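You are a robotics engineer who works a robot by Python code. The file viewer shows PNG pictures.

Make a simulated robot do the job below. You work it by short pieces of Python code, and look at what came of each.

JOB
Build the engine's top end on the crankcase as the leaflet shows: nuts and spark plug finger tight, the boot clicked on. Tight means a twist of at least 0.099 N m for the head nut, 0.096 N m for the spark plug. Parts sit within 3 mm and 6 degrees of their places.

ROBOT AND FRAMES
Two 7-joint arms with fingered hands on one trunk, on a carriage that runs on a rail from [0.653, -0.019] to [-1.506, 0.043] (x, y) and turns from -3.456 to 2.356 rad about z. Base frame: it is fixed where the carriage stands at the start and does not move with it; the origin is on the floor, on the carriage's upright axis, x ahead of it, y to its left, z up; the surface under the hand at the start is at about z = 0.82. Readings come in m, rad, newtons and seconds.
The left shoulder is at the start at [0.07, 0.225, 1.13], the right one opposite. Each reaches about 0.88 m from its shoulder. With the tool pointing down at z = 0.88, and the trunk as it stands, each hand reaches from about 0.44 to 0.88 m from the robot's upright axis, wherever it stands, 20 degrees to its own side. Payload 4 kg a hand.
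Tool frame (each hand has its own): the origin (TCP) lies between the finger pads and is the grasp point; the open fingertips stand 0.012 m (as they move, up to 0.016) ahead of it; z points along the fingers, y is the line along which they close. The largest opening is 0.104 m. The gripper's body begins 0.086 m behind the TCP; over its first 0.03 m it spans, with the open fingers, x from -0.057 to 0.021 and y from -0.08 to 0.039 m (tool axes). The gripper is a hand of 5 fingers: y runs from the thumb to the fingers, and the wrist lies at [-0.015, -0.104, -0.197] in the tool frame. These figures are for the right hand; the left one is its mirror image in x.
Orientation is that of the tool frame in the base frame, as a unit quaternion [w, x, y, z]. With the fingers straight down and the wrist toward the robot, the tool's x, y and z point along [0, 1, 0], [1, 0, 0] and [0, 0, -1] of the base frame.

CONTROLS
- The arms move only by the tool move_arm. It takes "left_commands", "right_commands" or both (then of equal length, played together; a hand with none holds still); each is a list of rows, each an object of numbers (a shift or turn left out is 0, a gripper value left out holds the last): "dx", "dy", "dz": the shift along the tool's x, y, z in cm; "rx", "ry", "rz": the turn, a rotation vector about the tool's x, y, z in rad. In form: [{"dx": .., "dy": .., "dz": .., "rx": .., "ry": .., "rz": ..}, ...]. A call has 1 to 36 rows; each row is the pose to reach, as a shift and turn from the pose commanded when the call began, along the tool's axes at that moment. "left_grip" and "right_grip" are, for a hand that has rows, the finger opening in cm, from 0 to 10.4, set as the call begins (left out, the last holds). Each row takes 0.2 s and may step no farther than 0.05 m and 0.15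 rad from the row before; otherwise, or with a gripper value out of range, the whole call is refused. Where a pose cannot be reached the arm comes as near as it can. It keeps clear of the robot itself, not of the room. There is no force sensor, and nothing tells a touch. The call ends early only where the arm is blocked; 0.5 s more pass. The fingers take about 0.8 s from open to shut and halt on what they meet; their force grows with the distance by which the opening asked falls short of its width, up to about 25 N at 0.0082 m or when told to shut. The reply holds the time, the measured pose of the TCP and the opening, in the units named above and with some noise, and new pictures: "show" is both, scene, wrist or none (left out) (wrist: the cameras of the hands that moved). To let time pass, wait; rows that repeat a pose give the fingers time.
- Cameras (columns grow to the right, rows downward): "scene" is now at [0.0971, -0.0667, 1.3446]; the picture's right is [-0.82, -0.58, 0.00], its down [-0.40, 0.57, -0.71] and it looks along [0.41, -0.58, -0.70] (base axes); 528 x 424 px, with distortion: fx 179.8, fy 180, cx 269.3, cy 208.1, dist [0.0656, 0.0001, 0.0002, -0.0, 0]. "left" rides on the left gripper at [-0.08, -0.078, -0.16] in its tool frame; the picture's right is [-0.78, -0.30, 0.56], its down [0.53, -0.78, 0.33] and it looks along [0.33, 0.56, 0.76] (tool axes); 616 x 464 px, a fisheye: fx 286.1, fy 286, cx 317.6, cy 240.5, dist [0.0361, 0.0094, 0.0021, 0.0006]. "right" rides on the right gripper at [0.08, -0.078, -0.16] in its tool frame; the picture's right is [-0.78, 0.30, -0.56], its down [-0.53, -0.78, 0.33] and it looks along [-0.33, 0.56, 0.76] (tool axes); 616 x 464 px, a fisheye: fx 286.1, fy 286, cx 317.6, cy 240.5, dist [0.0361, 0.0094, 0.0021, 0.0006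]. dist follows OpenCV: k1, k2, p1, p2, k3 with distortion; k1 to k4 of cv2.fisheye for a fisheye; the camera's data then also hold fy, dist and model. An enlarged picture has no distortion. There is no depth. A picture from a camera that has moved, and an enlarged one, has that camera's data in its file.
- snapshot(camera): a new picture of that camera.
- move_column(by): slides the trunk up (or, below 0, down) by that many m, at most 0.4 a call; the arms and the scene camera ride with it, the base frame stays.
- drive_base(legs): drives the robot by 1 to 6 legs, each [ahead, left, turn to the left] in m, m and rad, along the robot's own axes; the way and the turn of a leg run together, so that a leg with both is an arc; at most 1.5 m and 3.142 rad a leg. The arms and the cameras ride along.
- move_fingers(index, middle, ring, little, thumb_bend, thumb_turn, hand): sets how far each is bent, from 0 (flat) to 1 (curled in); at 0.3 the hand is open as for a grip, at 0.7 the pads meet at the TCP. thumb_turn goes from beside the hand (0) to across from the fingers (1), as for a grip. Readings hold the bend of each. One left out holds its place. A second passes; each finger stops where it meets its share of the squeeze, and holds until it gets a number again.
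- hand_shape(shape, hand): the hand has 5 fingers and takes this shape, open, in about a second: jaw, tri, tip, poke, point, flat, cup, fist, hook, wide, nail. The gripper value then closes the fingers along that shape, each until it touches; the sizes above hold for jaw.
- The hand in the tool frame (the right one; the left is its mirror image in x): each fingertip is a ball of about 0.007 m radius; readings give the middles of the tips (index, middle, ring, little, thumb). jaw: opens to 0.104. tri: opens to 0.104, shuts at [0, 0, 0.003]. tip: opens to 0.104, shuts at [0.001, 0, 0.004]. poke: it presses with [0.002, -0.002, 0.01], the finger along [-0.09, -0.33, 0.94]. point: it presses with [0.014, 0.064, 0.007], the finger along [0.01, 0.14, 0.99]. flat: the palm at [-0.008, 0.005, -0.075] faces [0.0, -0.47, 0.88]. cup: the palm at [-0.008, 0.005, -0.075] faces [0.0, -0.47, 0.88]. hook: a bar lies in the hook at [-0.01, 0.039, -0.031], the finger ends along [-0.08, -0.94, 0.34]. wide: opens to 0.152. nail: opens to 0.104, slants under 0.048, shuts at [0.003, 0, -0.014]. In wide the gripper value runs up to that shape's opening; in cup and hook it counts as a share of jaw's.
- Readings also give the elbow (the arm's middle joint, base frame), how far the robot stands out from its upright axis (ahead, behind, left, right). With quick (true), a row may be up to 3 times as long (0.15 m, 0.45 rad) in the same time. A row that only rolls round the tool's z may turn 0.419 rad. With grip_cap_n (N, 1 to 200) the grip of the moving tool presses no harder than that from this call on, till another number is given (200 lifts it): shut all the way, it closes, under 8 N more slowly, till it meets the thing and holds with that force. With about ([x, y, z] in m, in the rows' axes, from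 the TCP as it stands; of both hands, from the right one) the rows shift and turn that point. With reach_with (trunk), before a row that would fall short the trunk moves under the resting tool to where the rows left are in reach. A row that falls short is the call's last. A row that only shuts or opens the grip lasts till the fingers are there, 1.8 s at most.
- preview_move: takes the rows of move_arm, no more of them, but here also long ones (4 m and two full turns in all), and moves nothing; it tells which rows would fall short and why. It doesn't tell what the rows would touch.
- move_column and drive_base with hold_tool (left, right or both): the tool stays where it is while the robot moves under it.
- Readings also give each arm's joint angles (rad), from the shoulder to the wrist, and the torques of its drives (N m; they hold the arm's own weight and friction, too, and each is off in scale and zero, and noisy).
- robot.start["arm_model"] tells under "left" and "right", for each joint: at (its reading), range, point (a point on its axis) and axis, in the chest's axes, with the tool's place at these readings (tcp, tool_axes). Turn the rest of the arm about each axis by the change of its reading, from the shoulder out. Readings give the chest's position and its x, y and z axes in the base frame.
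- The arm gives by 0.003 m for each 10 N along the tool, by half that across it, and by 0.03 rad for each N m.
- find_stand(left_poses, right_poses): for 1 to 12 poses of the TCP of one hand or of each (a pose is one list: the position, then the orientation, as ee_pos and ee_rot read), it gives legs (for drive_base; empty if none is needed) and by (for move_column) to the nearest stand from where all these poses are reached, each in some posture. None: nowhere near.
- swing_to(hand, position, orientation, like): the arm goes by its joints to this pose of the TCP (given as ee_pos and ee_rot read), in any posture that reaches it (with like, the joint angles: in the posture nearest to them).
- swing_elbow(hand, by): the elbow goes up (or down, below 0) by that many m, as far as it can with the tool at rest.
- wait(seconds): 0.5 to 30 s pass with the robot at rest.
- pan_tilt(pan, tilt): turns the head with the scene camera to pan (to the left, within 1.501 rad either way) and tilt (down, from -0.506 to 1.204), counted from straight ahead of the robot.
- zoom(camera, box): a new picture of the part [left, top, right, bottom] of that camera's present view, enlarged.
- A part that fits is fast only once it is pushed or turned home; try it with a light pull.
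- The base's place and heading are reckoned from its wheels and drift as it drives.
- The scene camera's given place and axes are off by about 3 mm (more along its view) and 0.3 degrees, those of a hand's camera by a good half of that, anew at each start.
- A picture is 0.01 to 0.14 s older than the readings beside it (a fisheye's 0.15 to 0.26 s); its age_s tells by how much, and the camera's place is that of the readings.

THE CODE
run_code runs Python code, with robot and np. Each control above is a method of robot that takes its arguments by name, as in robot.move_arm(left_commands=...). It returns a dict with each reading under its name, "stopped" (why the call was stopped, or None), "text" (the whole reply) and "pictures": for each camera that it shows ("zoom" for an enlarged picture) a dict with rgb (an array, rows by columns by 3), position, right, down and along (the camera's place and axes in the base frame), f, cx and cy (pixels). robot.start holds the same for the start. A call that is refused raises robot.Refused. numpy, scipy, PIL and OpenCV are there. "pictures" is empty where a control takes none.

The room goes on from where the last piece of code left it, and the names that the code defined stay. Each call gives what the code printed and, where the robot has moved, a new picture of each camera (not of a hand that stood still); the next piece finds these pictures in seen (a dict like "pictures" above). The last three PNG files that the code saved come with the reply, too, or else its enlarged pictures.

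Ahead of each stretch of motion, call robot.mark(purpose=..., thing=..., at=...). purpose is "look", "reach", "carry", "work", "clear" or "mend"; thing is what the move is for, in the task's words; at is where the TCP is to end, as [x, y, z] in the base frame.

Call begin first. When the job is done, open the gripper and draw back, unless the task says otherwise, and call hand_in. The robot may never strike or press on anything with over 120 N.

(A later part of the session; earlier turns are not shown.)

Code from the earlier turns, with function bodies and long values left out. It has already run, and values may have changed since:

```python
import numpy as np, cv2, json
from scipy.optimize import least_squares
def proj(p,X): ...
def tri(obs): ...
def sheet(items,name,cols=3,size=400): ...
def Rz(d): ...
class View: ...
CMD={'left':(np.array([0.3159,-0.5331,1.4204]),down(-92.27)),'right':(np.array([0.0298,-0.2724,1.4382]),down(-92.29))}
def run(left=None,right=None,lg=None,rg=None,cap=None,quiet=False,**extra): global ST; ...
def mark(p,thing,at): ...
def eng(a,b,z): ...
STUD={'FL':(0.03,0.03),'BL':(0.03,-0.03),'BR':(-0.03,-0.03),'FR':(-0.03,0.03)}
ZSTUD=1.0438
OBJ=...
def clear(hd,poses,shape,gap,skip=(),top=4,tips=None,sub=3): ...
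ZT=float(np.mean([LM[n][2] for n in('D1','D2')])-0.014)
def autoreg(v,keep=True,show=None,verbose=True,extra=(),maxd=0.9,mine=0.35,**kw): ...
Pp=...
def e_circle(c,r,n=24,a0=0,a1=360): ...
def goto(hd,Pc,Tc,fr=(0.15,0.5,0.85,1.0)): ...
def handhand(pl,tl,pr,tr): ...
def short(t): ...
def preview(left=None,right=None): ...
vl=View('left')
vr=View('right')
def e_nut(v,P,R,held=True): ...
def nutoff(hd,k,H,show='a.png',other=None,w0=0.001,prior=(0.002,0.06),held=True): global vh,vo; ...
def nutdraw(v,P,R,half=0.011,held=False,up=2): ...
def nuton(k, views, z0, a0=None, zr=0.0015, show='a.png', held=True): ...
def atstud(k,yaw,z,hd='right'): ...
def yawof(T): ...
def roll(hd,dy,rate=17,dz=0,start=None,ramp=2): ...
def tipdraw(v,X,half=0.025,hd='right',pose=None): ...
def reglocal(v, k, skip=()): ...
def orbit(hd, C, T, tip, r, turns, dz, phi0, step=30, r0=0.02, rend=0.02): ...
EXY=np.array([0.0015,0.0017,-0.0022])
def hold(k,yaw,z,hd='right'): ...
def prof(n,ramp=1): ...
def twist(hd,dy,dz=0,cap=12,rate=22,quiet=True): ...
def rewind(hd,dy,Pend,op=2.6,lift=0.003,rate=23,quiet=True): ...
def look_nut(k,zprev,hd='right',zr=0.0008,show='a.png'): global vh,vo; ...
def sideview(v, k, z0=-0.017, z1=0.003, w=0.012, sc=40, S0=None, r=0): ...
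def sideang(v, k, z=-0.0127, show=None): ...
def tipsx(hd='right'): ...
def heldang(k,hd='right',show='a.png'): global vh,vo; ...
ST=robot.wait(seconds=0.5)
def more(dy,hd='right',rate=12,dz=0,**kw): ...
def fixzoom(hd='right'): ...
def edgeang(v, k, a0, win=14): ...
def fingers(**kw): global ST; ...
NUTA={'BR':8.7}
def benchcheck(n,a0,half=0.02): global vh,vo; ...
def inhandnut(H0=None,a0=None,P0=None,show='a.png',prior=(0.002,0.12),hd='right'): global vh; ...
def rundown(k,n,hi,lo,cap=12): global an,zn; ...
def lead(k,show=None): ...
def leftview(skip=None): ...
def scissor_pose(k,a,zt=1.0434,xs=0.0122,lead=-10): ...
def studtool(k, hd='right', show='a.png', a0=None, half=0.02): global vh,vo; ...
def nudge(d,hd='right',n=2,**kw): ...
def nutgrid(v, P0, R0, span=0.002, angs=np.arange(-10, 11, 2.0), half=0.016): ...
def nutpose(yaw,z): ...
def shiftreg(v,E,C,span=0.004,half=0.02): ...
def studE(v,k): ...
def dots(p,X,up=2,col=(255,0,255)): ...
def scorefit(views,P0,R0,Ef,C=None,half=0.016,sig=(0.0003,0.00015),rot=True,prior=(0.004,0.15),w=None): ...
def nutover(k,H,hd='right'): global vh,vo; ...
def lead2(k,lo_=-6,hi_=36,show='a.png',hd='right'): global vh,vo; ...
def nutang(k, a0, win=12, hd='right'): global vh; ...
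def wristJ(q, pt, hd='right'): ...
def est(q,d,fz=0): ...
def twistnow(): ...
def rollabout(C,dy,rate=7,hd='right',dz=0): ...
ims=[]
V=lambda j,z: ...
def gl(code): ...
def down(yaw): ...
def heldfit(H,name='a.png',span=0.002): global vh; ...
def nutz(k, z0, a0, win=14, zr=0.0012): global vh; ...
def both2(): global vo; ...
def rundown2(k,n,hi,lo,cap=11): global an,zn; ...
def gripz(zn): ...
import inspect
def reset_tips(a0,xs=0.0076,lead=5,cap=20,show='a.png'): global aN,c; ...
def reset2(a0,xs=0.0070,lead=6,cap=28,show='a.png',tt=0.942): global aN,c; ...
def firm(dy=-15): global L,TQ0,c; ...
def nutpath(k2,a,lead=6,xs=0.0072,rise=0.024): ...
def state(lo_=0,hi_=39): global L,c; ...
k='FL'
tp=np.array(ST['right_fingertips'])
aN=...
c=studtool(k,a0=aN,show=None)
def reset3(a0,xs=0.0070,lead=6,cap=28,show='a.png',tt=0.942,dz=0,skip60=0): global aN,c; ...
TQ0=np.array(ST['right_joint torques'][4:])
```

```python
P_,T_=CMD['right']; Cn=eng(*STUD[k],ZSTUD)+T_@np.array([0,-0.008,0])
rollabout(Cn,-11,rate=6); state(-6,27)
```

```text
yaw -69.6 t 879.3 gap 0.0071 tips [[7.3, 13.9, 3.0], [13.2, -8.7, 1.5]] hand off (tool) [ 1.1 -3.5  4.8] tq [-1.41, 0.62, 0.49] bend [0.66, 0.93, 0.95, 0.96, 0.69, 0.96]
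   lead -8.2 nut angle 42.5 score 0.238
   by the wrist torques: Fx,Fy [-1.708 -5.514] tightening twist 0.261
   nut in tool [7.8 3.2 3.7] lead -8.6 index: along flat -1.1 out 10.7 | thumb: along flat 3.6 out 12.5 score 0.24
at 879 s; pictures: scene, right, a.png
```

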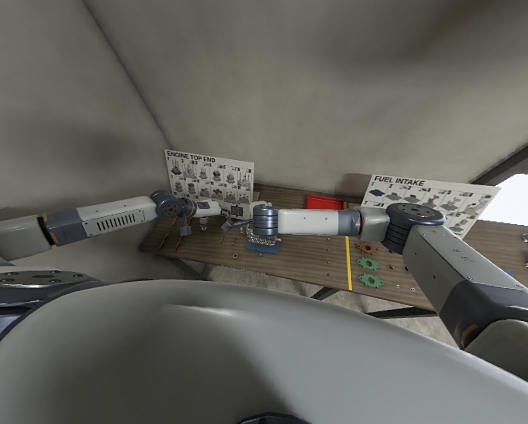

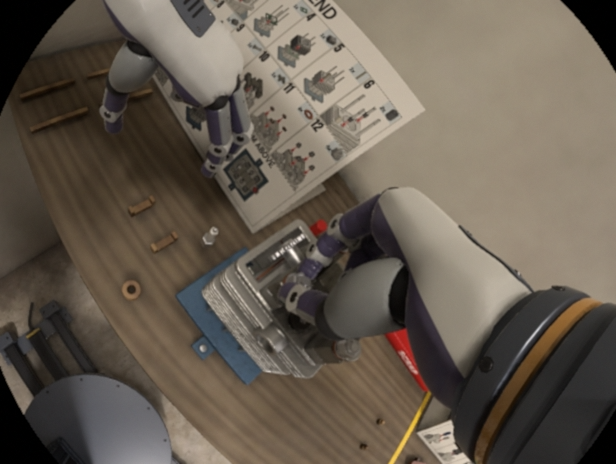

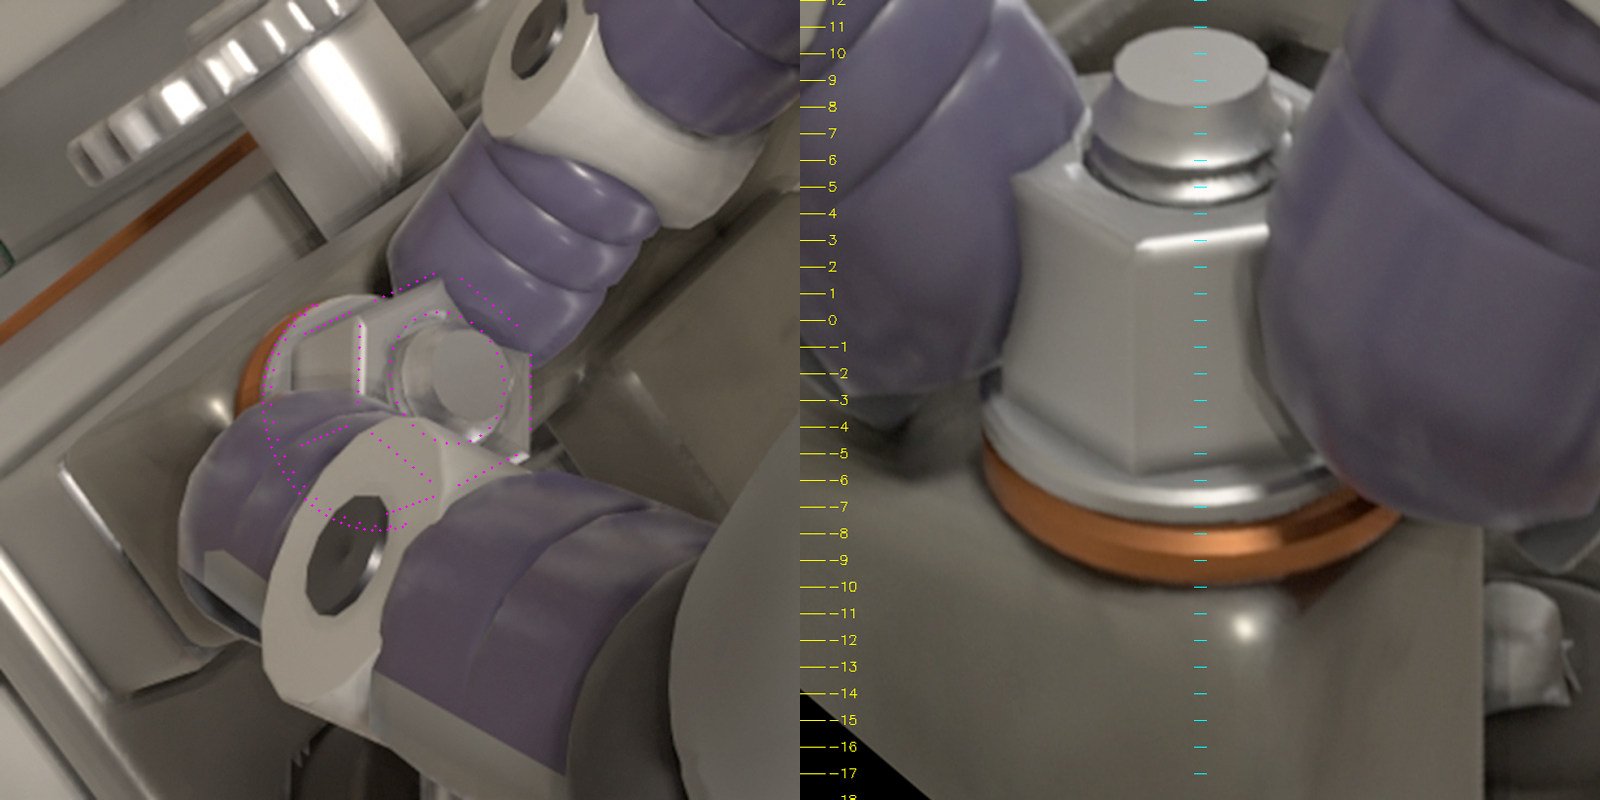

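```python
P_,T_=CMD['right']; Cn=eng(*STUD[k],ZSTUD)+T_@np.array([0,-0.006,0])
rollabout(Cn,-12,rate=6); state(-27,21)
```

```text
yaw -81.6 t 880.1 gap 0.0072 tips [[7.3, 13.9, 3.0], [12.1, -7.7, 3.4]] hand off (tool) [ 2.9 -3.3  2.7] tq [-1.38, 0.02, 0.47] bend [0.66, 0.93, 0.95, 0.96, 0.69, 0.96]
   lead -9.8 nut angle 29.3 score 0.249
   by the wrist torques: Fx,Fy [ 0.031 -4.704] tightening twist 0.331
   nut in tool [8.8 2.7 2.9] lead -10.5 index: along flat -0.5 out 11.3 | thumb: along flat 1.3 out 10.8 score 0.25
at 880 s; pictures: scene, right, a.png
```

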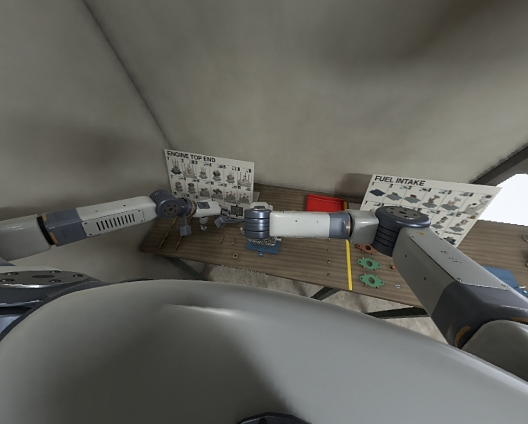

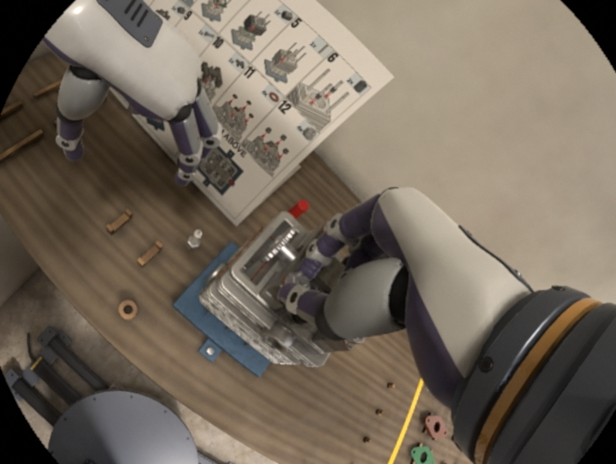

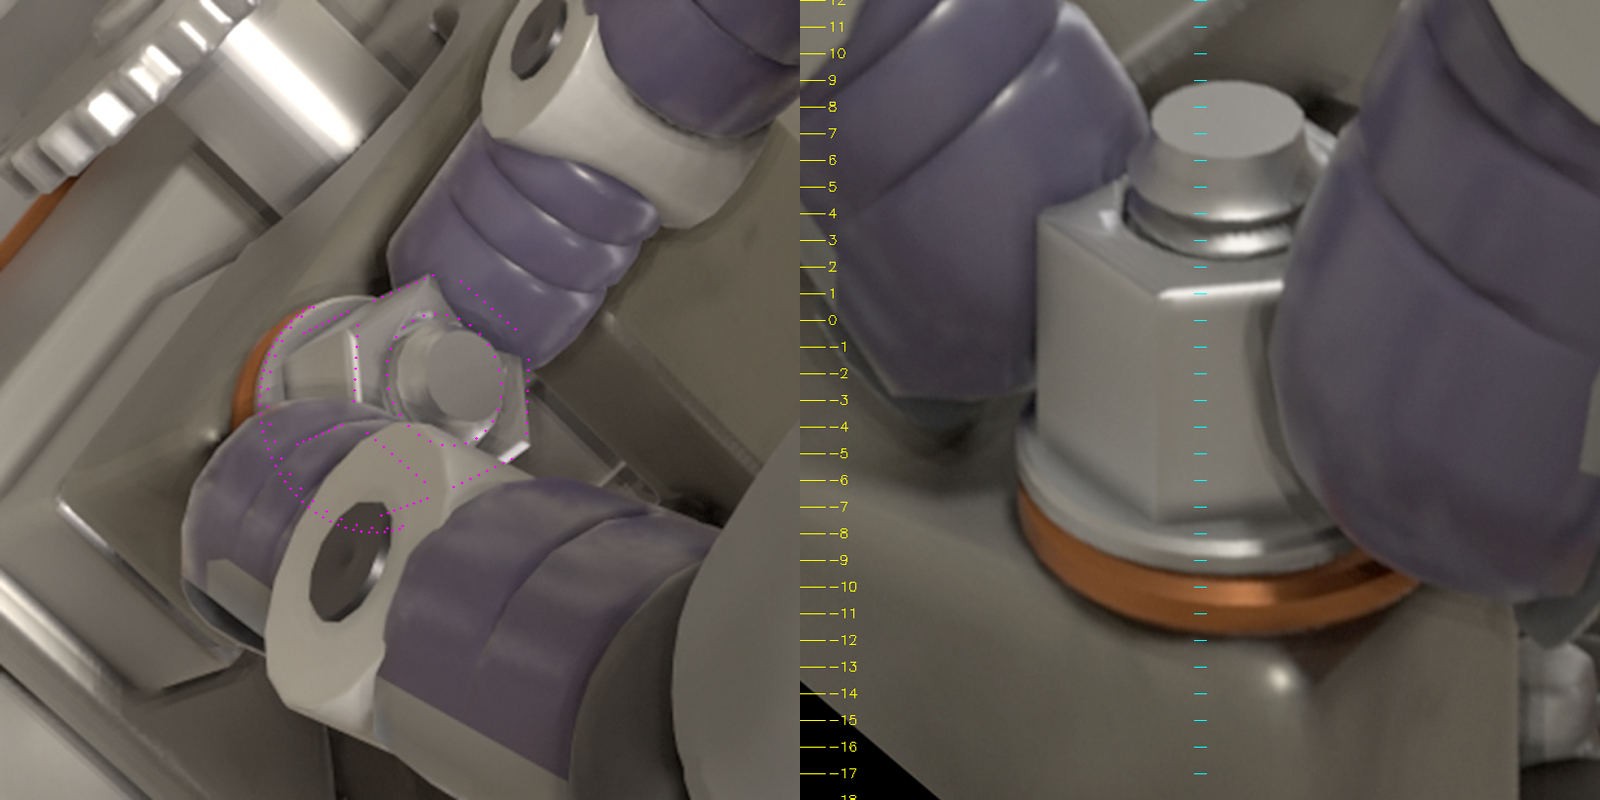

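```python
P_,T_=CMD['right']; Cn=eng(*STUD[k],ZSTUD)+T_@np.array([0,-0.004,0])
ps=[(P_,Rz(-10)@T_)]; print(handhand(CMD['left'],np.array(ST['left_fingertips']),ps[0],tp))
rollabout(Cn,-10,rate=6); state(-9,24)
```

```text
(np.float64(70.5), 'camera', 'camera')
yaw -91.6 t 880.9 gap 0.0077 tips [[7.3, 13.9, 3.0], [12.1, -7.7, 3.4]] hand off (tool) [ 2.6 -3.4  4.5] tq [-1.67, -0.51, 0.43] bend [0.65, 0.93, 0.95, 0.96, 0.69, 0.96]
   lead 0.0 nut angle 28.9 score 0.256
   by the wrist torques: Fx,Fy [ 1.713 -6.35 ] tightening twist 0.318
   nut in tool [8.8 2.7 3.3] lead -0.6 index: along flat 1.4 out 11.2 | thumb: along flat 3.2 out 10.5 score 0.27
at 881 s; pictures: scene, right, a.png
```

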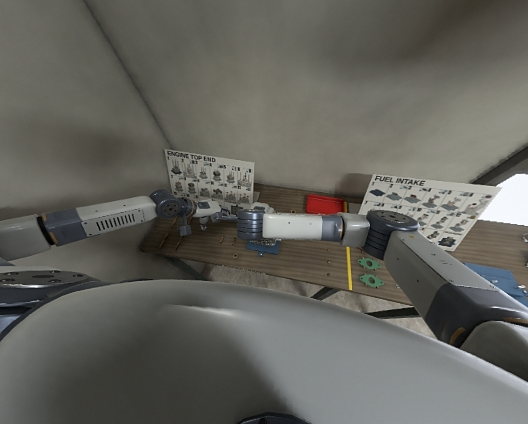

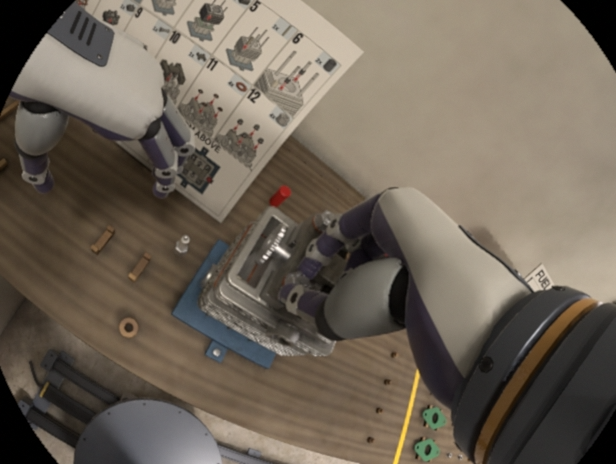

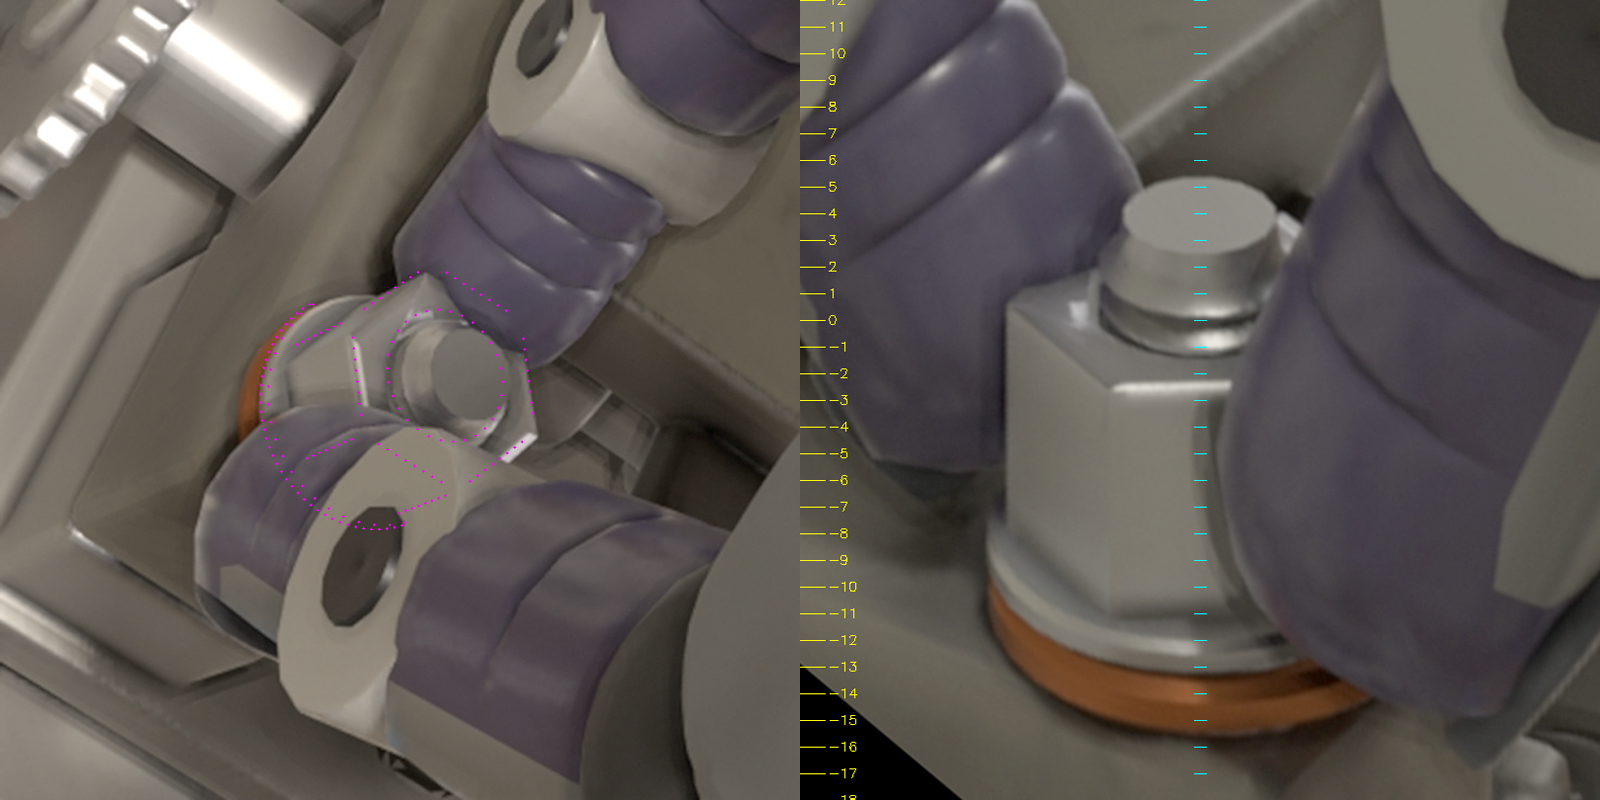

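```python
P_,T_=CMD['right']; Cn=eng(*STUD[k],ZSTUD)+T_@np.array([0,-0.002,0])
C_=np.r_[Cn[:2]-EXY[:2],P_[2]]
ps=[(C_+Rz(d)@(P_-C_),Rz(d)@T_) for d in (-5,-10,-15,-20,-25,-30)]
print([handhand(CMD['left'],np.array(ST['left_fingertips']),p,tp)[0] for p in ps]); print(preview(right=ps)[:400]); print(ST['right_joint angles'])
print(clear('right',[(P+EXY,T) for P,T in ps],'tip',0.024,tips=np.array(ST['right_fingertips']),skip=('nutFL','studFL')))
rollabout(Cn,-10,rate=6); state(-9,24)
```

```text
[np.float64(67.6), np.float64(65.8), np.float64(65.3), np.float64(66.1), np.float64(68.3), np.float64(71.7)]
every row is in reach
right fingertips at the last pose, as now bent (base frame): [[0.505, -0.446, 1.04], [0.501, -0.424, 1.09], [0.488, -0.411, 1.099], [0.48, -0.404, 1.105], [0.52, -0.43, 1.04]]
[0.953, 0.026, -1.635, 1.745, 0.307, -1.677, 1.665]
[(1.4, 'bridge', 'f0'), (4.0, 'railL', 'thumb'), (10.3, 'adjust', 'f0'), (15.1, 'cam', 'f0')]
yaw -101.6 t 881.9 gap 0.006 tips [[5.4, 10.8, 1.9], [13.8, -9.2, 3.6]] hand off (tool) [-1.8 -3.3  4.2] tq [-1.89, 0.31, 0.58] bend [0.69, 0.93, 0.95, 0.96, 0.69, 0.95]
   lead 13.5 nut angle 32.3 score 0.29
   by the wrist torques: Fx,Fy [-2.607 -6.727] tightening twist 0.305
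   nut in tool [12.6  2.7  2.8] lead 13.0 index: along flat 8.9 out 6.3 | thumb: along flat 3.8 out 11.3 score 0.32
at 882 s; pictures: scene, right, a.png
```

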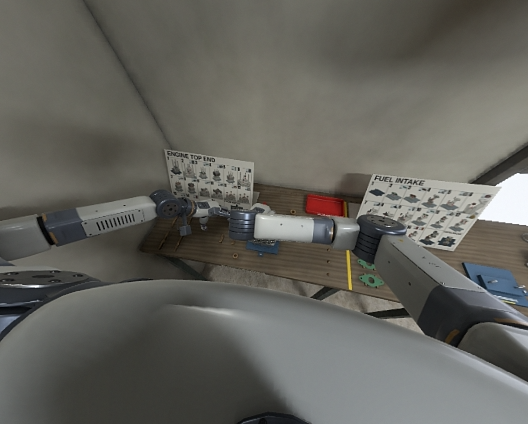

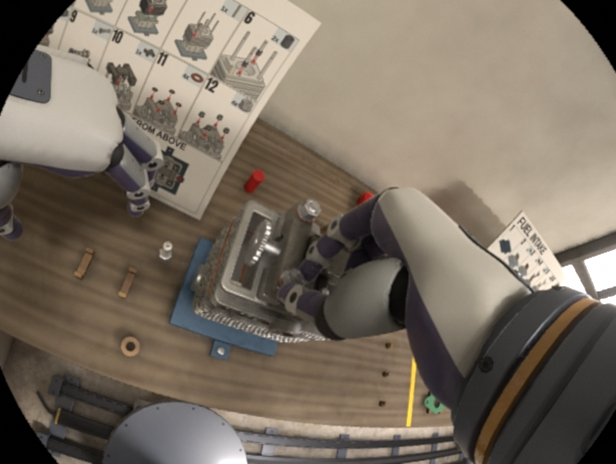

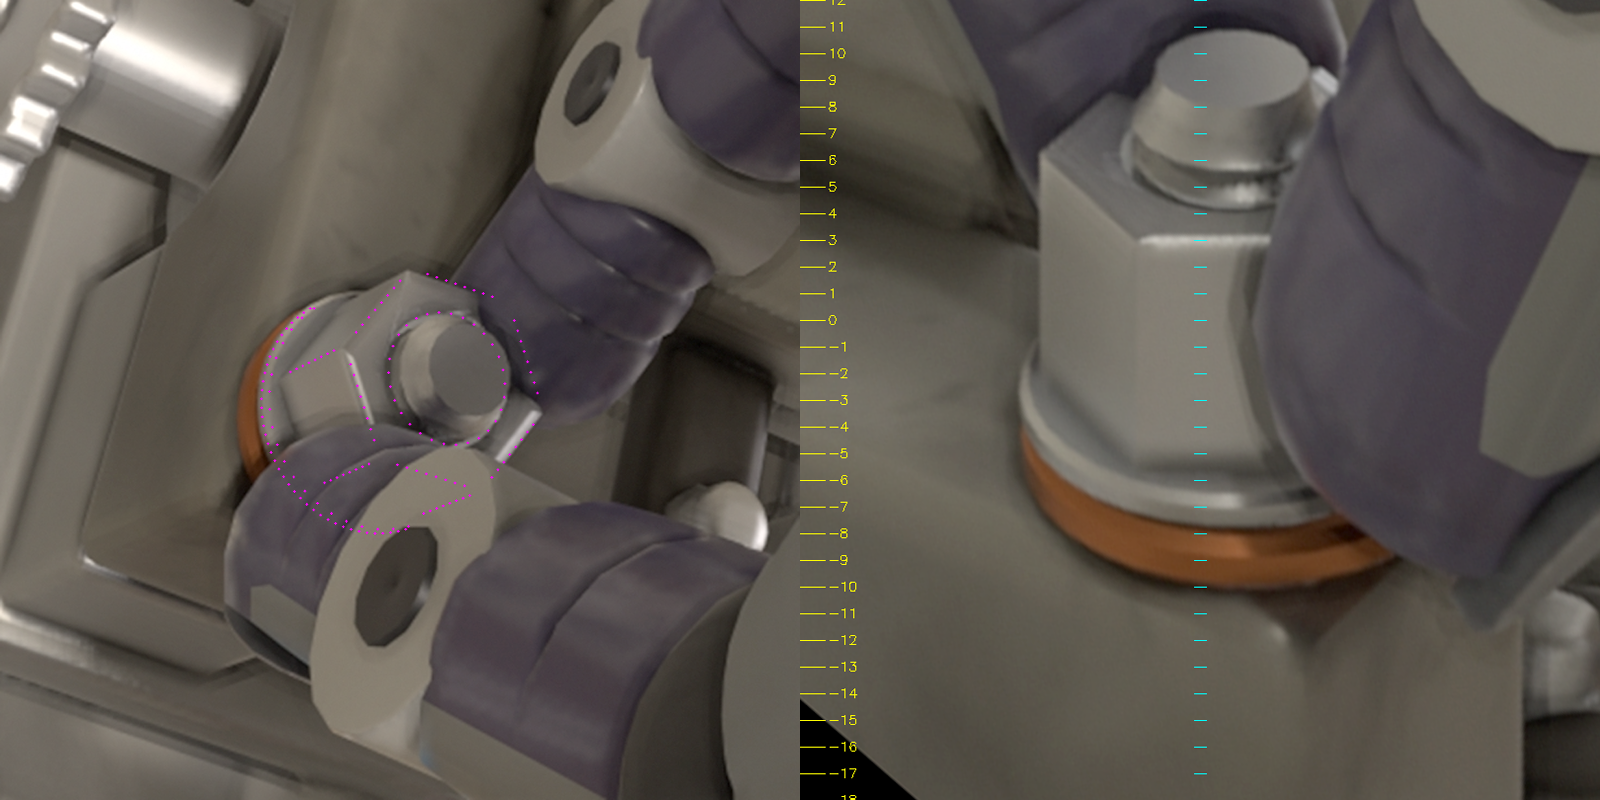

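```python
fingers(index=0.605,thumb_bend=0.60,thumb_turn=0.942)
aN=nutang(k,-88.); c=studtool(k,a0=aN); NUTA['FL']=aN%60; print(NUTA)
```

```text
{'index': 0.605, 'thumb_bend': 0.6, 'thumb_turn': 0.942, 'hand': 'right'} t 883.2 None gap 0.0276 shape fingers tips [[6.3, 21.0, 3.6], [9.1, -21.9, 2.9]] hand off (tool) [1.6 0.1 0.7] tq [0.23, -0.08, -0.02] bend [0.6, 0.93, 0.95, 0.96, 0.6, 0.96]
   nut angle -87.3 score 0.378
   nut in tool [10.1 -2.2  6.1] lead 14.3 index: along flat 9.4 out 21.5 | thumb: along flat 3.9 out 19.4 score 0.36
{'BR': np.float64(52.611944378171415), 'FL': np.float64(32.73371814666585), 'FR': np.float64(54.08247225317982), 'BL': np.float64(39.91076778757238)}
at 883 s; pictures: scene, right, a.png
```

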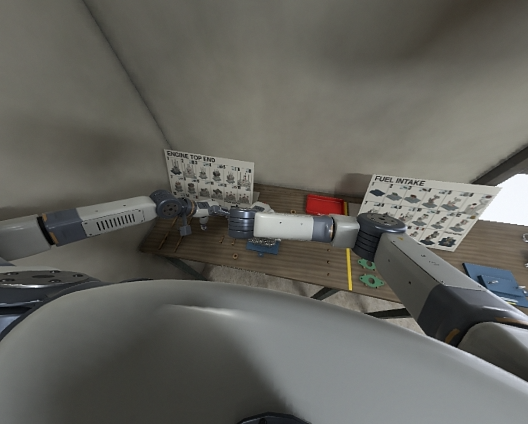

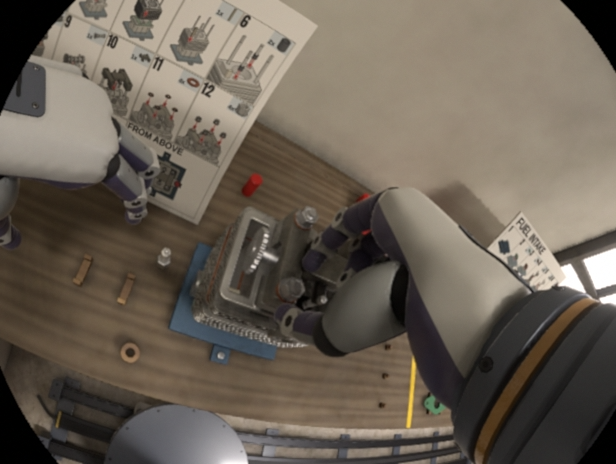

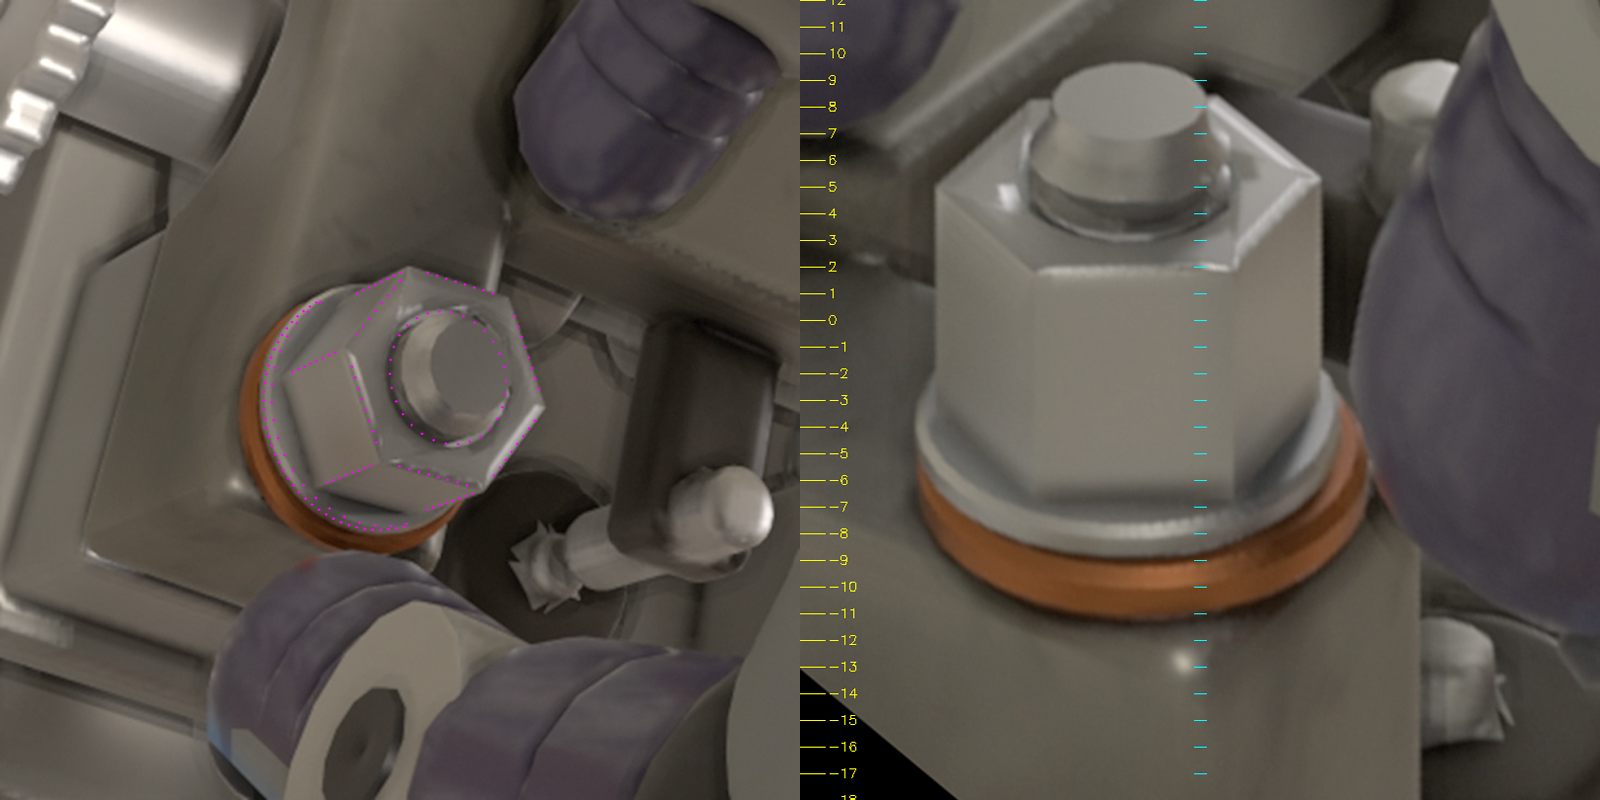

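```python
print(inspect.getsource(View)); print(OBJ['plug'],OBJ['boot'],OBJ['boss'],OBJ['railR'])
vr=View('right'); vl=View('left')
Pp=np.array([0.603,-0.484,0.847])
ims=[]
for v in (vr,vl):
    print(v.sees(Pp), v.o)
    try: ims.append(v.look(Pp,0.04)['rgb'])
    except Exception as e: print(e)
sheet(ims,'a.png',2,800)
```

```text
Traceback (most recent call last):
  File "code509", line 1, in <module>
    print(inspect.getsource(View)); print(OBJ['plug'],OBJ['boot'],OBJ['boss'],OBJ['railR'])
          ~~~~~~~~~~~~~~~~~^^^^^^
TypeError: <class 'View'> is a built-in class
at 883 s; pictures: none, as the robot has not moved
```

```python
print(OBJ['plug'],OBJ['boot'],OBJ['boss'],OBJ['railR'])
vr=View('right'); vl=View('left')
Pp=np.array([0.603,-0.484,0.847])
ims=[]
for v in (vr,vl):
    print(v.sees(Pp), v.o)
    try: ims.append(v.look(Pp,0.04)['rgb'])
    except Exception as e: print(e)
sheet(ims,'a.png',2,800)
```

```text
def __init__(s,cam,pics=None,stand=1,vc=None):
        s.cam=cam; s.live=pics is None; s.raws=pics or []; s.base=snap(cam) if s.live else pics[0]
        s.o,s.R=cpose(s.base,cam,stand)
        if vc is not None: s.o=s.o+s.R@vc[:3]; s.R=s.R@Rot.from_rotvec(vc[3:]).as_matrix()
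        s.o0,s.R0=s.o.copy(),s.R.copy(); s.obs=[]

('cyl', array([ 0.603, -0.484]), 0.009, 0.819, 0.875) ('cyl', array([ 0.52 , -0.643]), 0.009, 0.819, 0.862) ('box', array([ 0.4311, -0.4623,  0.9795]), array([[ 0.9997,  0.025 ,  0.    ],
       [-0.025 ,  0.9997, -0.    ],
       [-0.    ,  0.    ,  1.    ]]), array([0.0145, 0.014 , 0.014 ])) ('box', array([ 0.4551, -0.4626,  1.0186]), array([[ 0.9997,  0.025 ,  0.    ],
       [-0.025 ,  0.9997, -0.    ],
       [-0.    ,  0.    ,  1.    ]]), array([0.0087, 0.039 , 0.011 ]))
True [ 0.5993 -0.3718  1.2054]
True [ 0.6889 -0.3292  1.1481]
at 883 s; pictures: a.png
```

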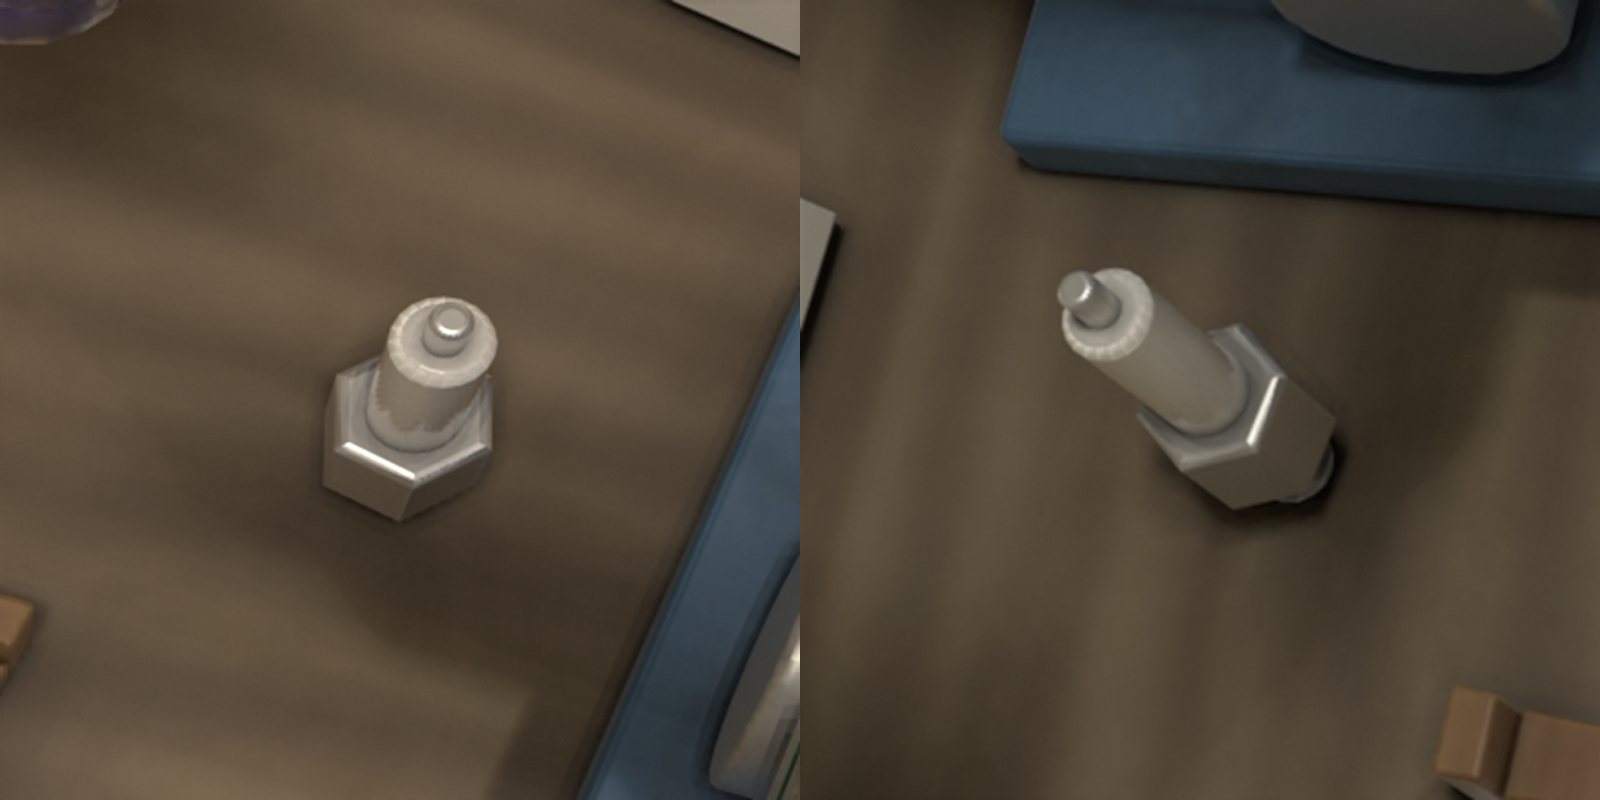

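```python
vr=View('right'); vl=View('left')
for v in (vr,vl): autoreg(v,keep=False,win=.004,mine=.3)
pr=vr.look(Pp,0.022); pl=vl.look(Pp,0.026); print(pr['rgb'].shape,pl['rgb'].shape)
sheet([pr['rgb'],pl['rgb']],'a.png',2,800)
```

```text
right reg [-0.23 -0.13 -1.28 -1.34 -1.42 -1.16] {'scF': 0.18, 'hold': 0.09, 'sFL': 0.19, 'sBL': 0.15}
left reg [ 1.88 -0.07  0.94 -0.27 -0.81 -0.38] {'scF': 0.76, 'hold': 0.09, 'sFL': 0.3, 'sBL': 0.2}
(616, 616, 3) (616, 616, 3)
at 883 s; pictures: a.png
```

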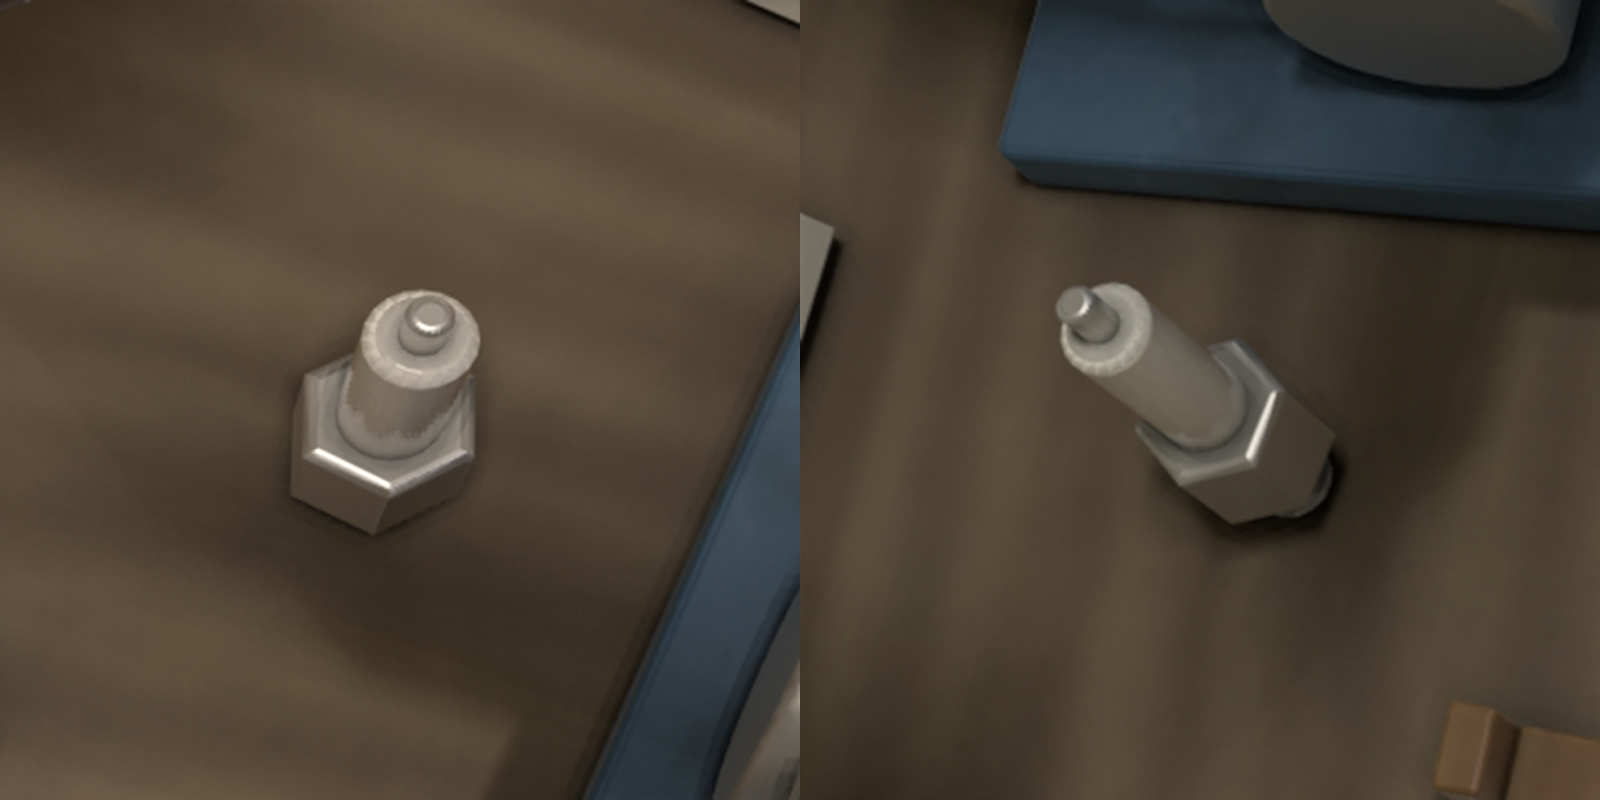

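```python
f_=616/800
U=lambda u,v:(np.array([u,v])+.5)*f_-.5
print(tri([(pr,U(430,315)),(pl,U(274,303))]), tri([(pr,U(420,339)),(pl,U(305,329))]))
PD=dict(zh0=0.012,zh1=0.022,Rh=0.0092,ri=0.005,zi=0.046,rt=0.002,zt=0.054,rs=0.005)
def e_plug(v,P,R,D=None,parts='thiT'):
    D=D or PD; E=[]; c=R.T@(v.o-P); ca=np.degrees(np.arctan2(c[1],c[0])); ex=np.array([-np.sin(np.radians(ca)),np.cos(np.radians(ca)),0]); Z=np.array([0,0,1.])
    def hidden(x):
        d=c-x; d=d/np.linalg.norm(d); t=np.linspace(0.0006,0.08,200)[:,None]; Y=x+t*d; r=np.hypot(Y[:,0],Y[:,1]); z=Y[:,2]
        hx=np.max([np.abs(Y[:,0]*np.cos(a)+Y[:,1]*np.sin(a)) for a in np.radians([0,60,120])],0)
        return (((z>D['zh0']+1e-4)&(z<D['zh1']-1e-4)&(hx<D['Rh']*.866-2e-4))|((z>D['zh1'])&(z<D['zi']-1e-4)&(r<D['ri']-2e-4))|((z>D['zi'])&(z<D['zt']-1e-4)&(r<D['rt']-2e-4))).any()
    V=[D['Rh']*np.array([np.cos(np.radians(30+60*j)),np.sin(np.radians(30+60*j)),0]) for j in range(7)]
    ln=lambda a,b,n:[(a+(b-a)*t,(b-a)/np.linalg.norm(b-a)) for t in (np.arange(n)+.5)/n]
    if 'h' in parts:
        for j in range(6):
            for z in (D['zh0'],D['zh1']): E+=ln(V[j]*.9+V[j+1]*.1+z*Z,V[j]*.1+V[j+1]*.9+z*Z,8)
            E+=ln(V[j]+(D['zh0']+.001)*Z,V[j]+(D['zh1']-.001)*Z,6)
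    if 'i' in parts:
        for s in(-1,1): E+=ln(s*D['ri']*ex+(D['zh1']+.001)*Z,s*D['ri']*ex+(D['zi']-.001)*Z,14)
        E+=e_circle(D['zi']*Z,D['ri'],28)+e_circle(D['zh1']*Z,D['ri'],14,ca-80,ca+80)
    if 'T' in parts:
        for s in(-1,1): E+=ln(s*D['rt']*ex+(D['zi']+.001)*Z,s*D['rt']*ex+(D['zt']-.001)*Z,5)
        E+=e_circle(D['zt']*Z,D['rt'],14)+e_circle(D['zi']*Z,D['rt'],6,ca-80,ca+80)
    if 't' in parts:
        for s in(-1,1): E+=ln(s*D['rs']*ex+.0005*Z,s*D['rs']*ex+D['zh0']*Z,8)
        E+=e_circle(0*Z,D['rs'],12,ca-85,ca+85)
    return E,np.array([not hidden(e[0]) for e in E])
def plugdraw(v,P,R,D=None,half=0.03,p=None):
    E,ok=e_plug(v,P,R,D); p=p or v.look(P+R@np.array([0,0,0.027]),half); return dots(p,P+np.array([e[0] for e in E])[ok]@R.T)
obs=[(pr,U(430,315),'T'),(pl,U(274,303),'T'),(pr,U(420,339),'I'),(pl,U(305,329),'I')]
hexpts=[(pr,U(303,453),1),(pr,U(390,490),1),(pr,U(474,455),1),(pr,U(307,373),1),(pr,U(291,492),0),(pr,U(373,534),0),(pl,U(383,480),1),(pl,U(452,466),1),(pl,U(478,390),1),(pl,U(437,339),1),(pl,U(336,427),1),(pl,U(431,524),0),(pl,U(536,437),0)]
def rs_(x):
    e=[]
    for p,uv,t in obs: e+=list(proj(p,np.array([[x[0],x[1],x[6] if t=='T' else x[7]]]))[0]-uv)
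    for p,uv,t in hexpts:
        V=np.array([[x[0]+x[3]*np.cos(np.radians(x[2]+30+60*j)),x[1]+x[3]*np.sin(np.radians(x[2]+30+60*j)),x[4+t]] for j in range(6)]); d=proj(p,V)-uv; e+=list(d[np.linalg.norm(d,axis=1).argmin()])
    return e
best=min([least_squares(rs_,[0.603,-0.484,a,0.009,0.831,0.841,0.873,0.865],x_scale=[1e-3,1e-3,5,1e-3,1e-3,1e-3,1e-3,1e-3]) for a in (0,20,40)],key=lambda s:s.cost); x=best.x; print(x.round(4),np.round(best.fun,1), (x[4:]-ZT)*1000)
PP=np.array([x[0],x[1],ZT]); PR=Rz(x[2]); PD.update(Rh=x[3],zh0=x[4]-ZT,zh1=x[5]-ZT,zt=x[6]-ZT,zi=x[7]-ZT)
sheet([plugdraw(vr,PP,PR,p=pr),plugdraw(vl,PP,PR,p=pl)],'a.png',2,800)
```

```text
(array([ 0.6043, -0.4808,  0.8844]), [0.35, 0.35]) (array([ 0.6044, -0.4809,  0.8766]), [0.41, 0.41])
[ 0.6043 -0.4811 20.2042  0.0089  0.8328  0.849   0.8838  0.876 ] [ 0.  -3.3  2.4  0.2  0.3 -3.3  2.9 -0.4  0.8 -1.8 -1.3  1.1 -1.6 -3.1 -0.3 -3.  -0.3 -0.9 -1.  -3.3 -2.1  0.7  2.1 -2.6  4.8 -0.3  1.5 -1.5  0.9  0.3  4.1
 -1.4  1.  -1.9] [13.7584 29.9412 64.7406 56.9165]
at 883 s; pictures: a.png
```

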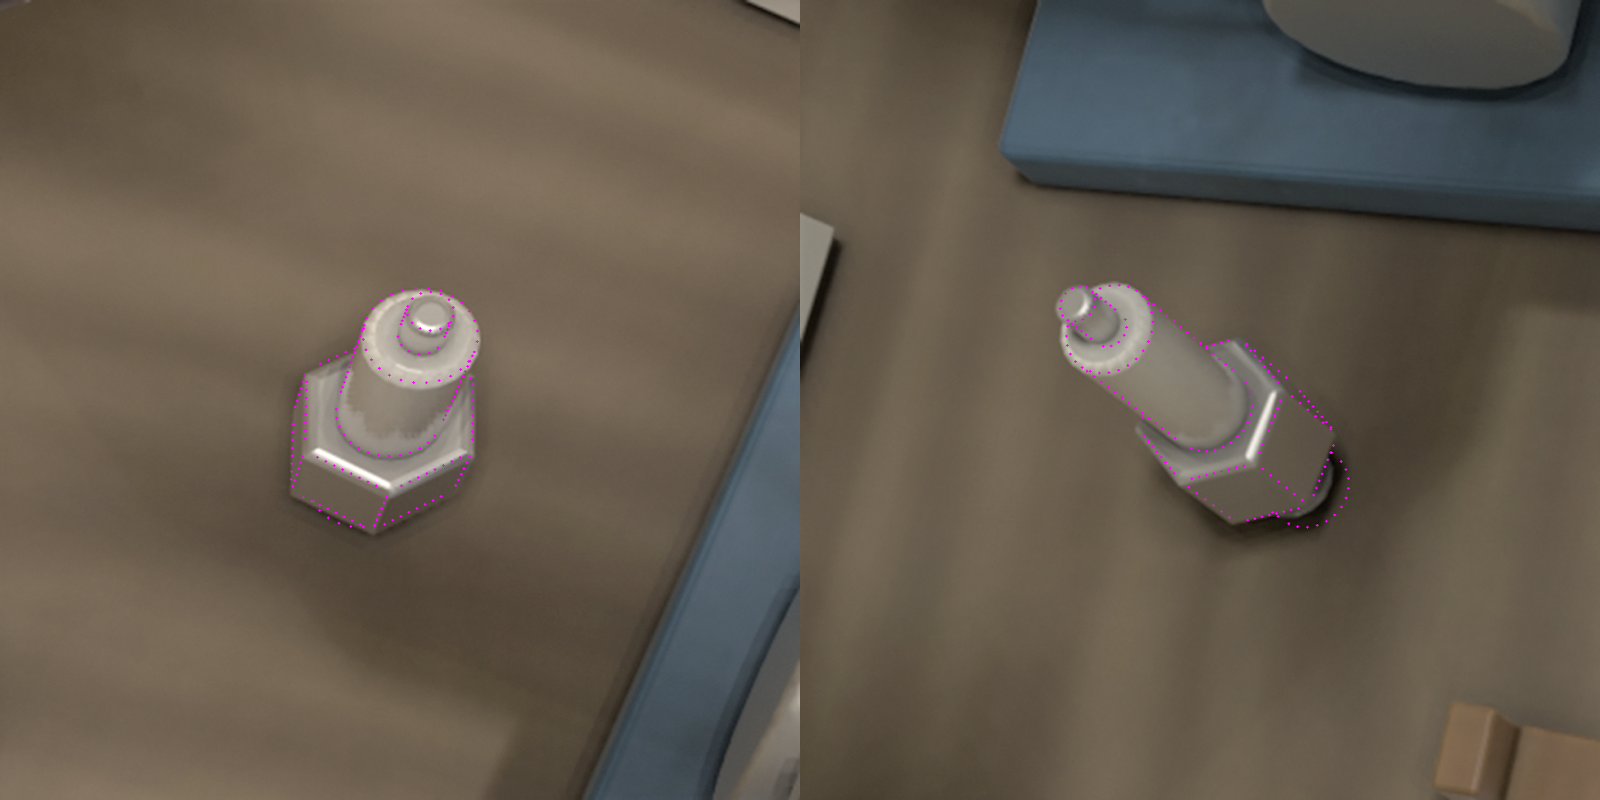

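```python
OBJ['plug']=('cyl',PP[:2].copy(),0.009,0.819,0.884); OBJ['nutBL']=('cyl',eng(*STUD['BL'],0)[:2],0.008,1.03,1.0416)
k='FR'; aN=-5.9
tp=np.array(ST['right_fingertips']); CMD_=CMD['right']
ps=nutpath(k,aN,lead=5,xs=0.0064); ps=[(P+[0,0,0.0008*min(1,i/3)],T) for i,(P,T) in enumerate(ps)]
cl=clear('right',[(P+EXY,T) for P,T in ps],'tip',0.024,tips=tp); print(len(ps),cl); print(short(preview(right=ps)))
if cl[0][0]>0:
    mark('reach','head nut',ps[-1][0]+EXY)
    run(right=ps,cap=28,quiet=True)
    aN=nutang(k,aN); c=studtool(k,a0=aN); print(tipsx(),ST['t'])
```

```text
18 [(1.5, 'adjust', 'f0'), (6.0, 'nutFR', 'f0'), (8.0, 'bridge', 'f0'), (8.5, 'nutFL', 'f0')]
every row is in reach
   nut angle -5.5 score 0.437
   nut in tool [ 8.  -1.5  2.7] lead 5.4 index: along flat 4.5 out 22.1 | thumb: along flat 2.7 out 20.8 score 0.41
[[5.6, 20.9, 4.2], [8.8, -22.5, 2.7]] 887.1
at 887 s; pictures: scene, right, a.png
```

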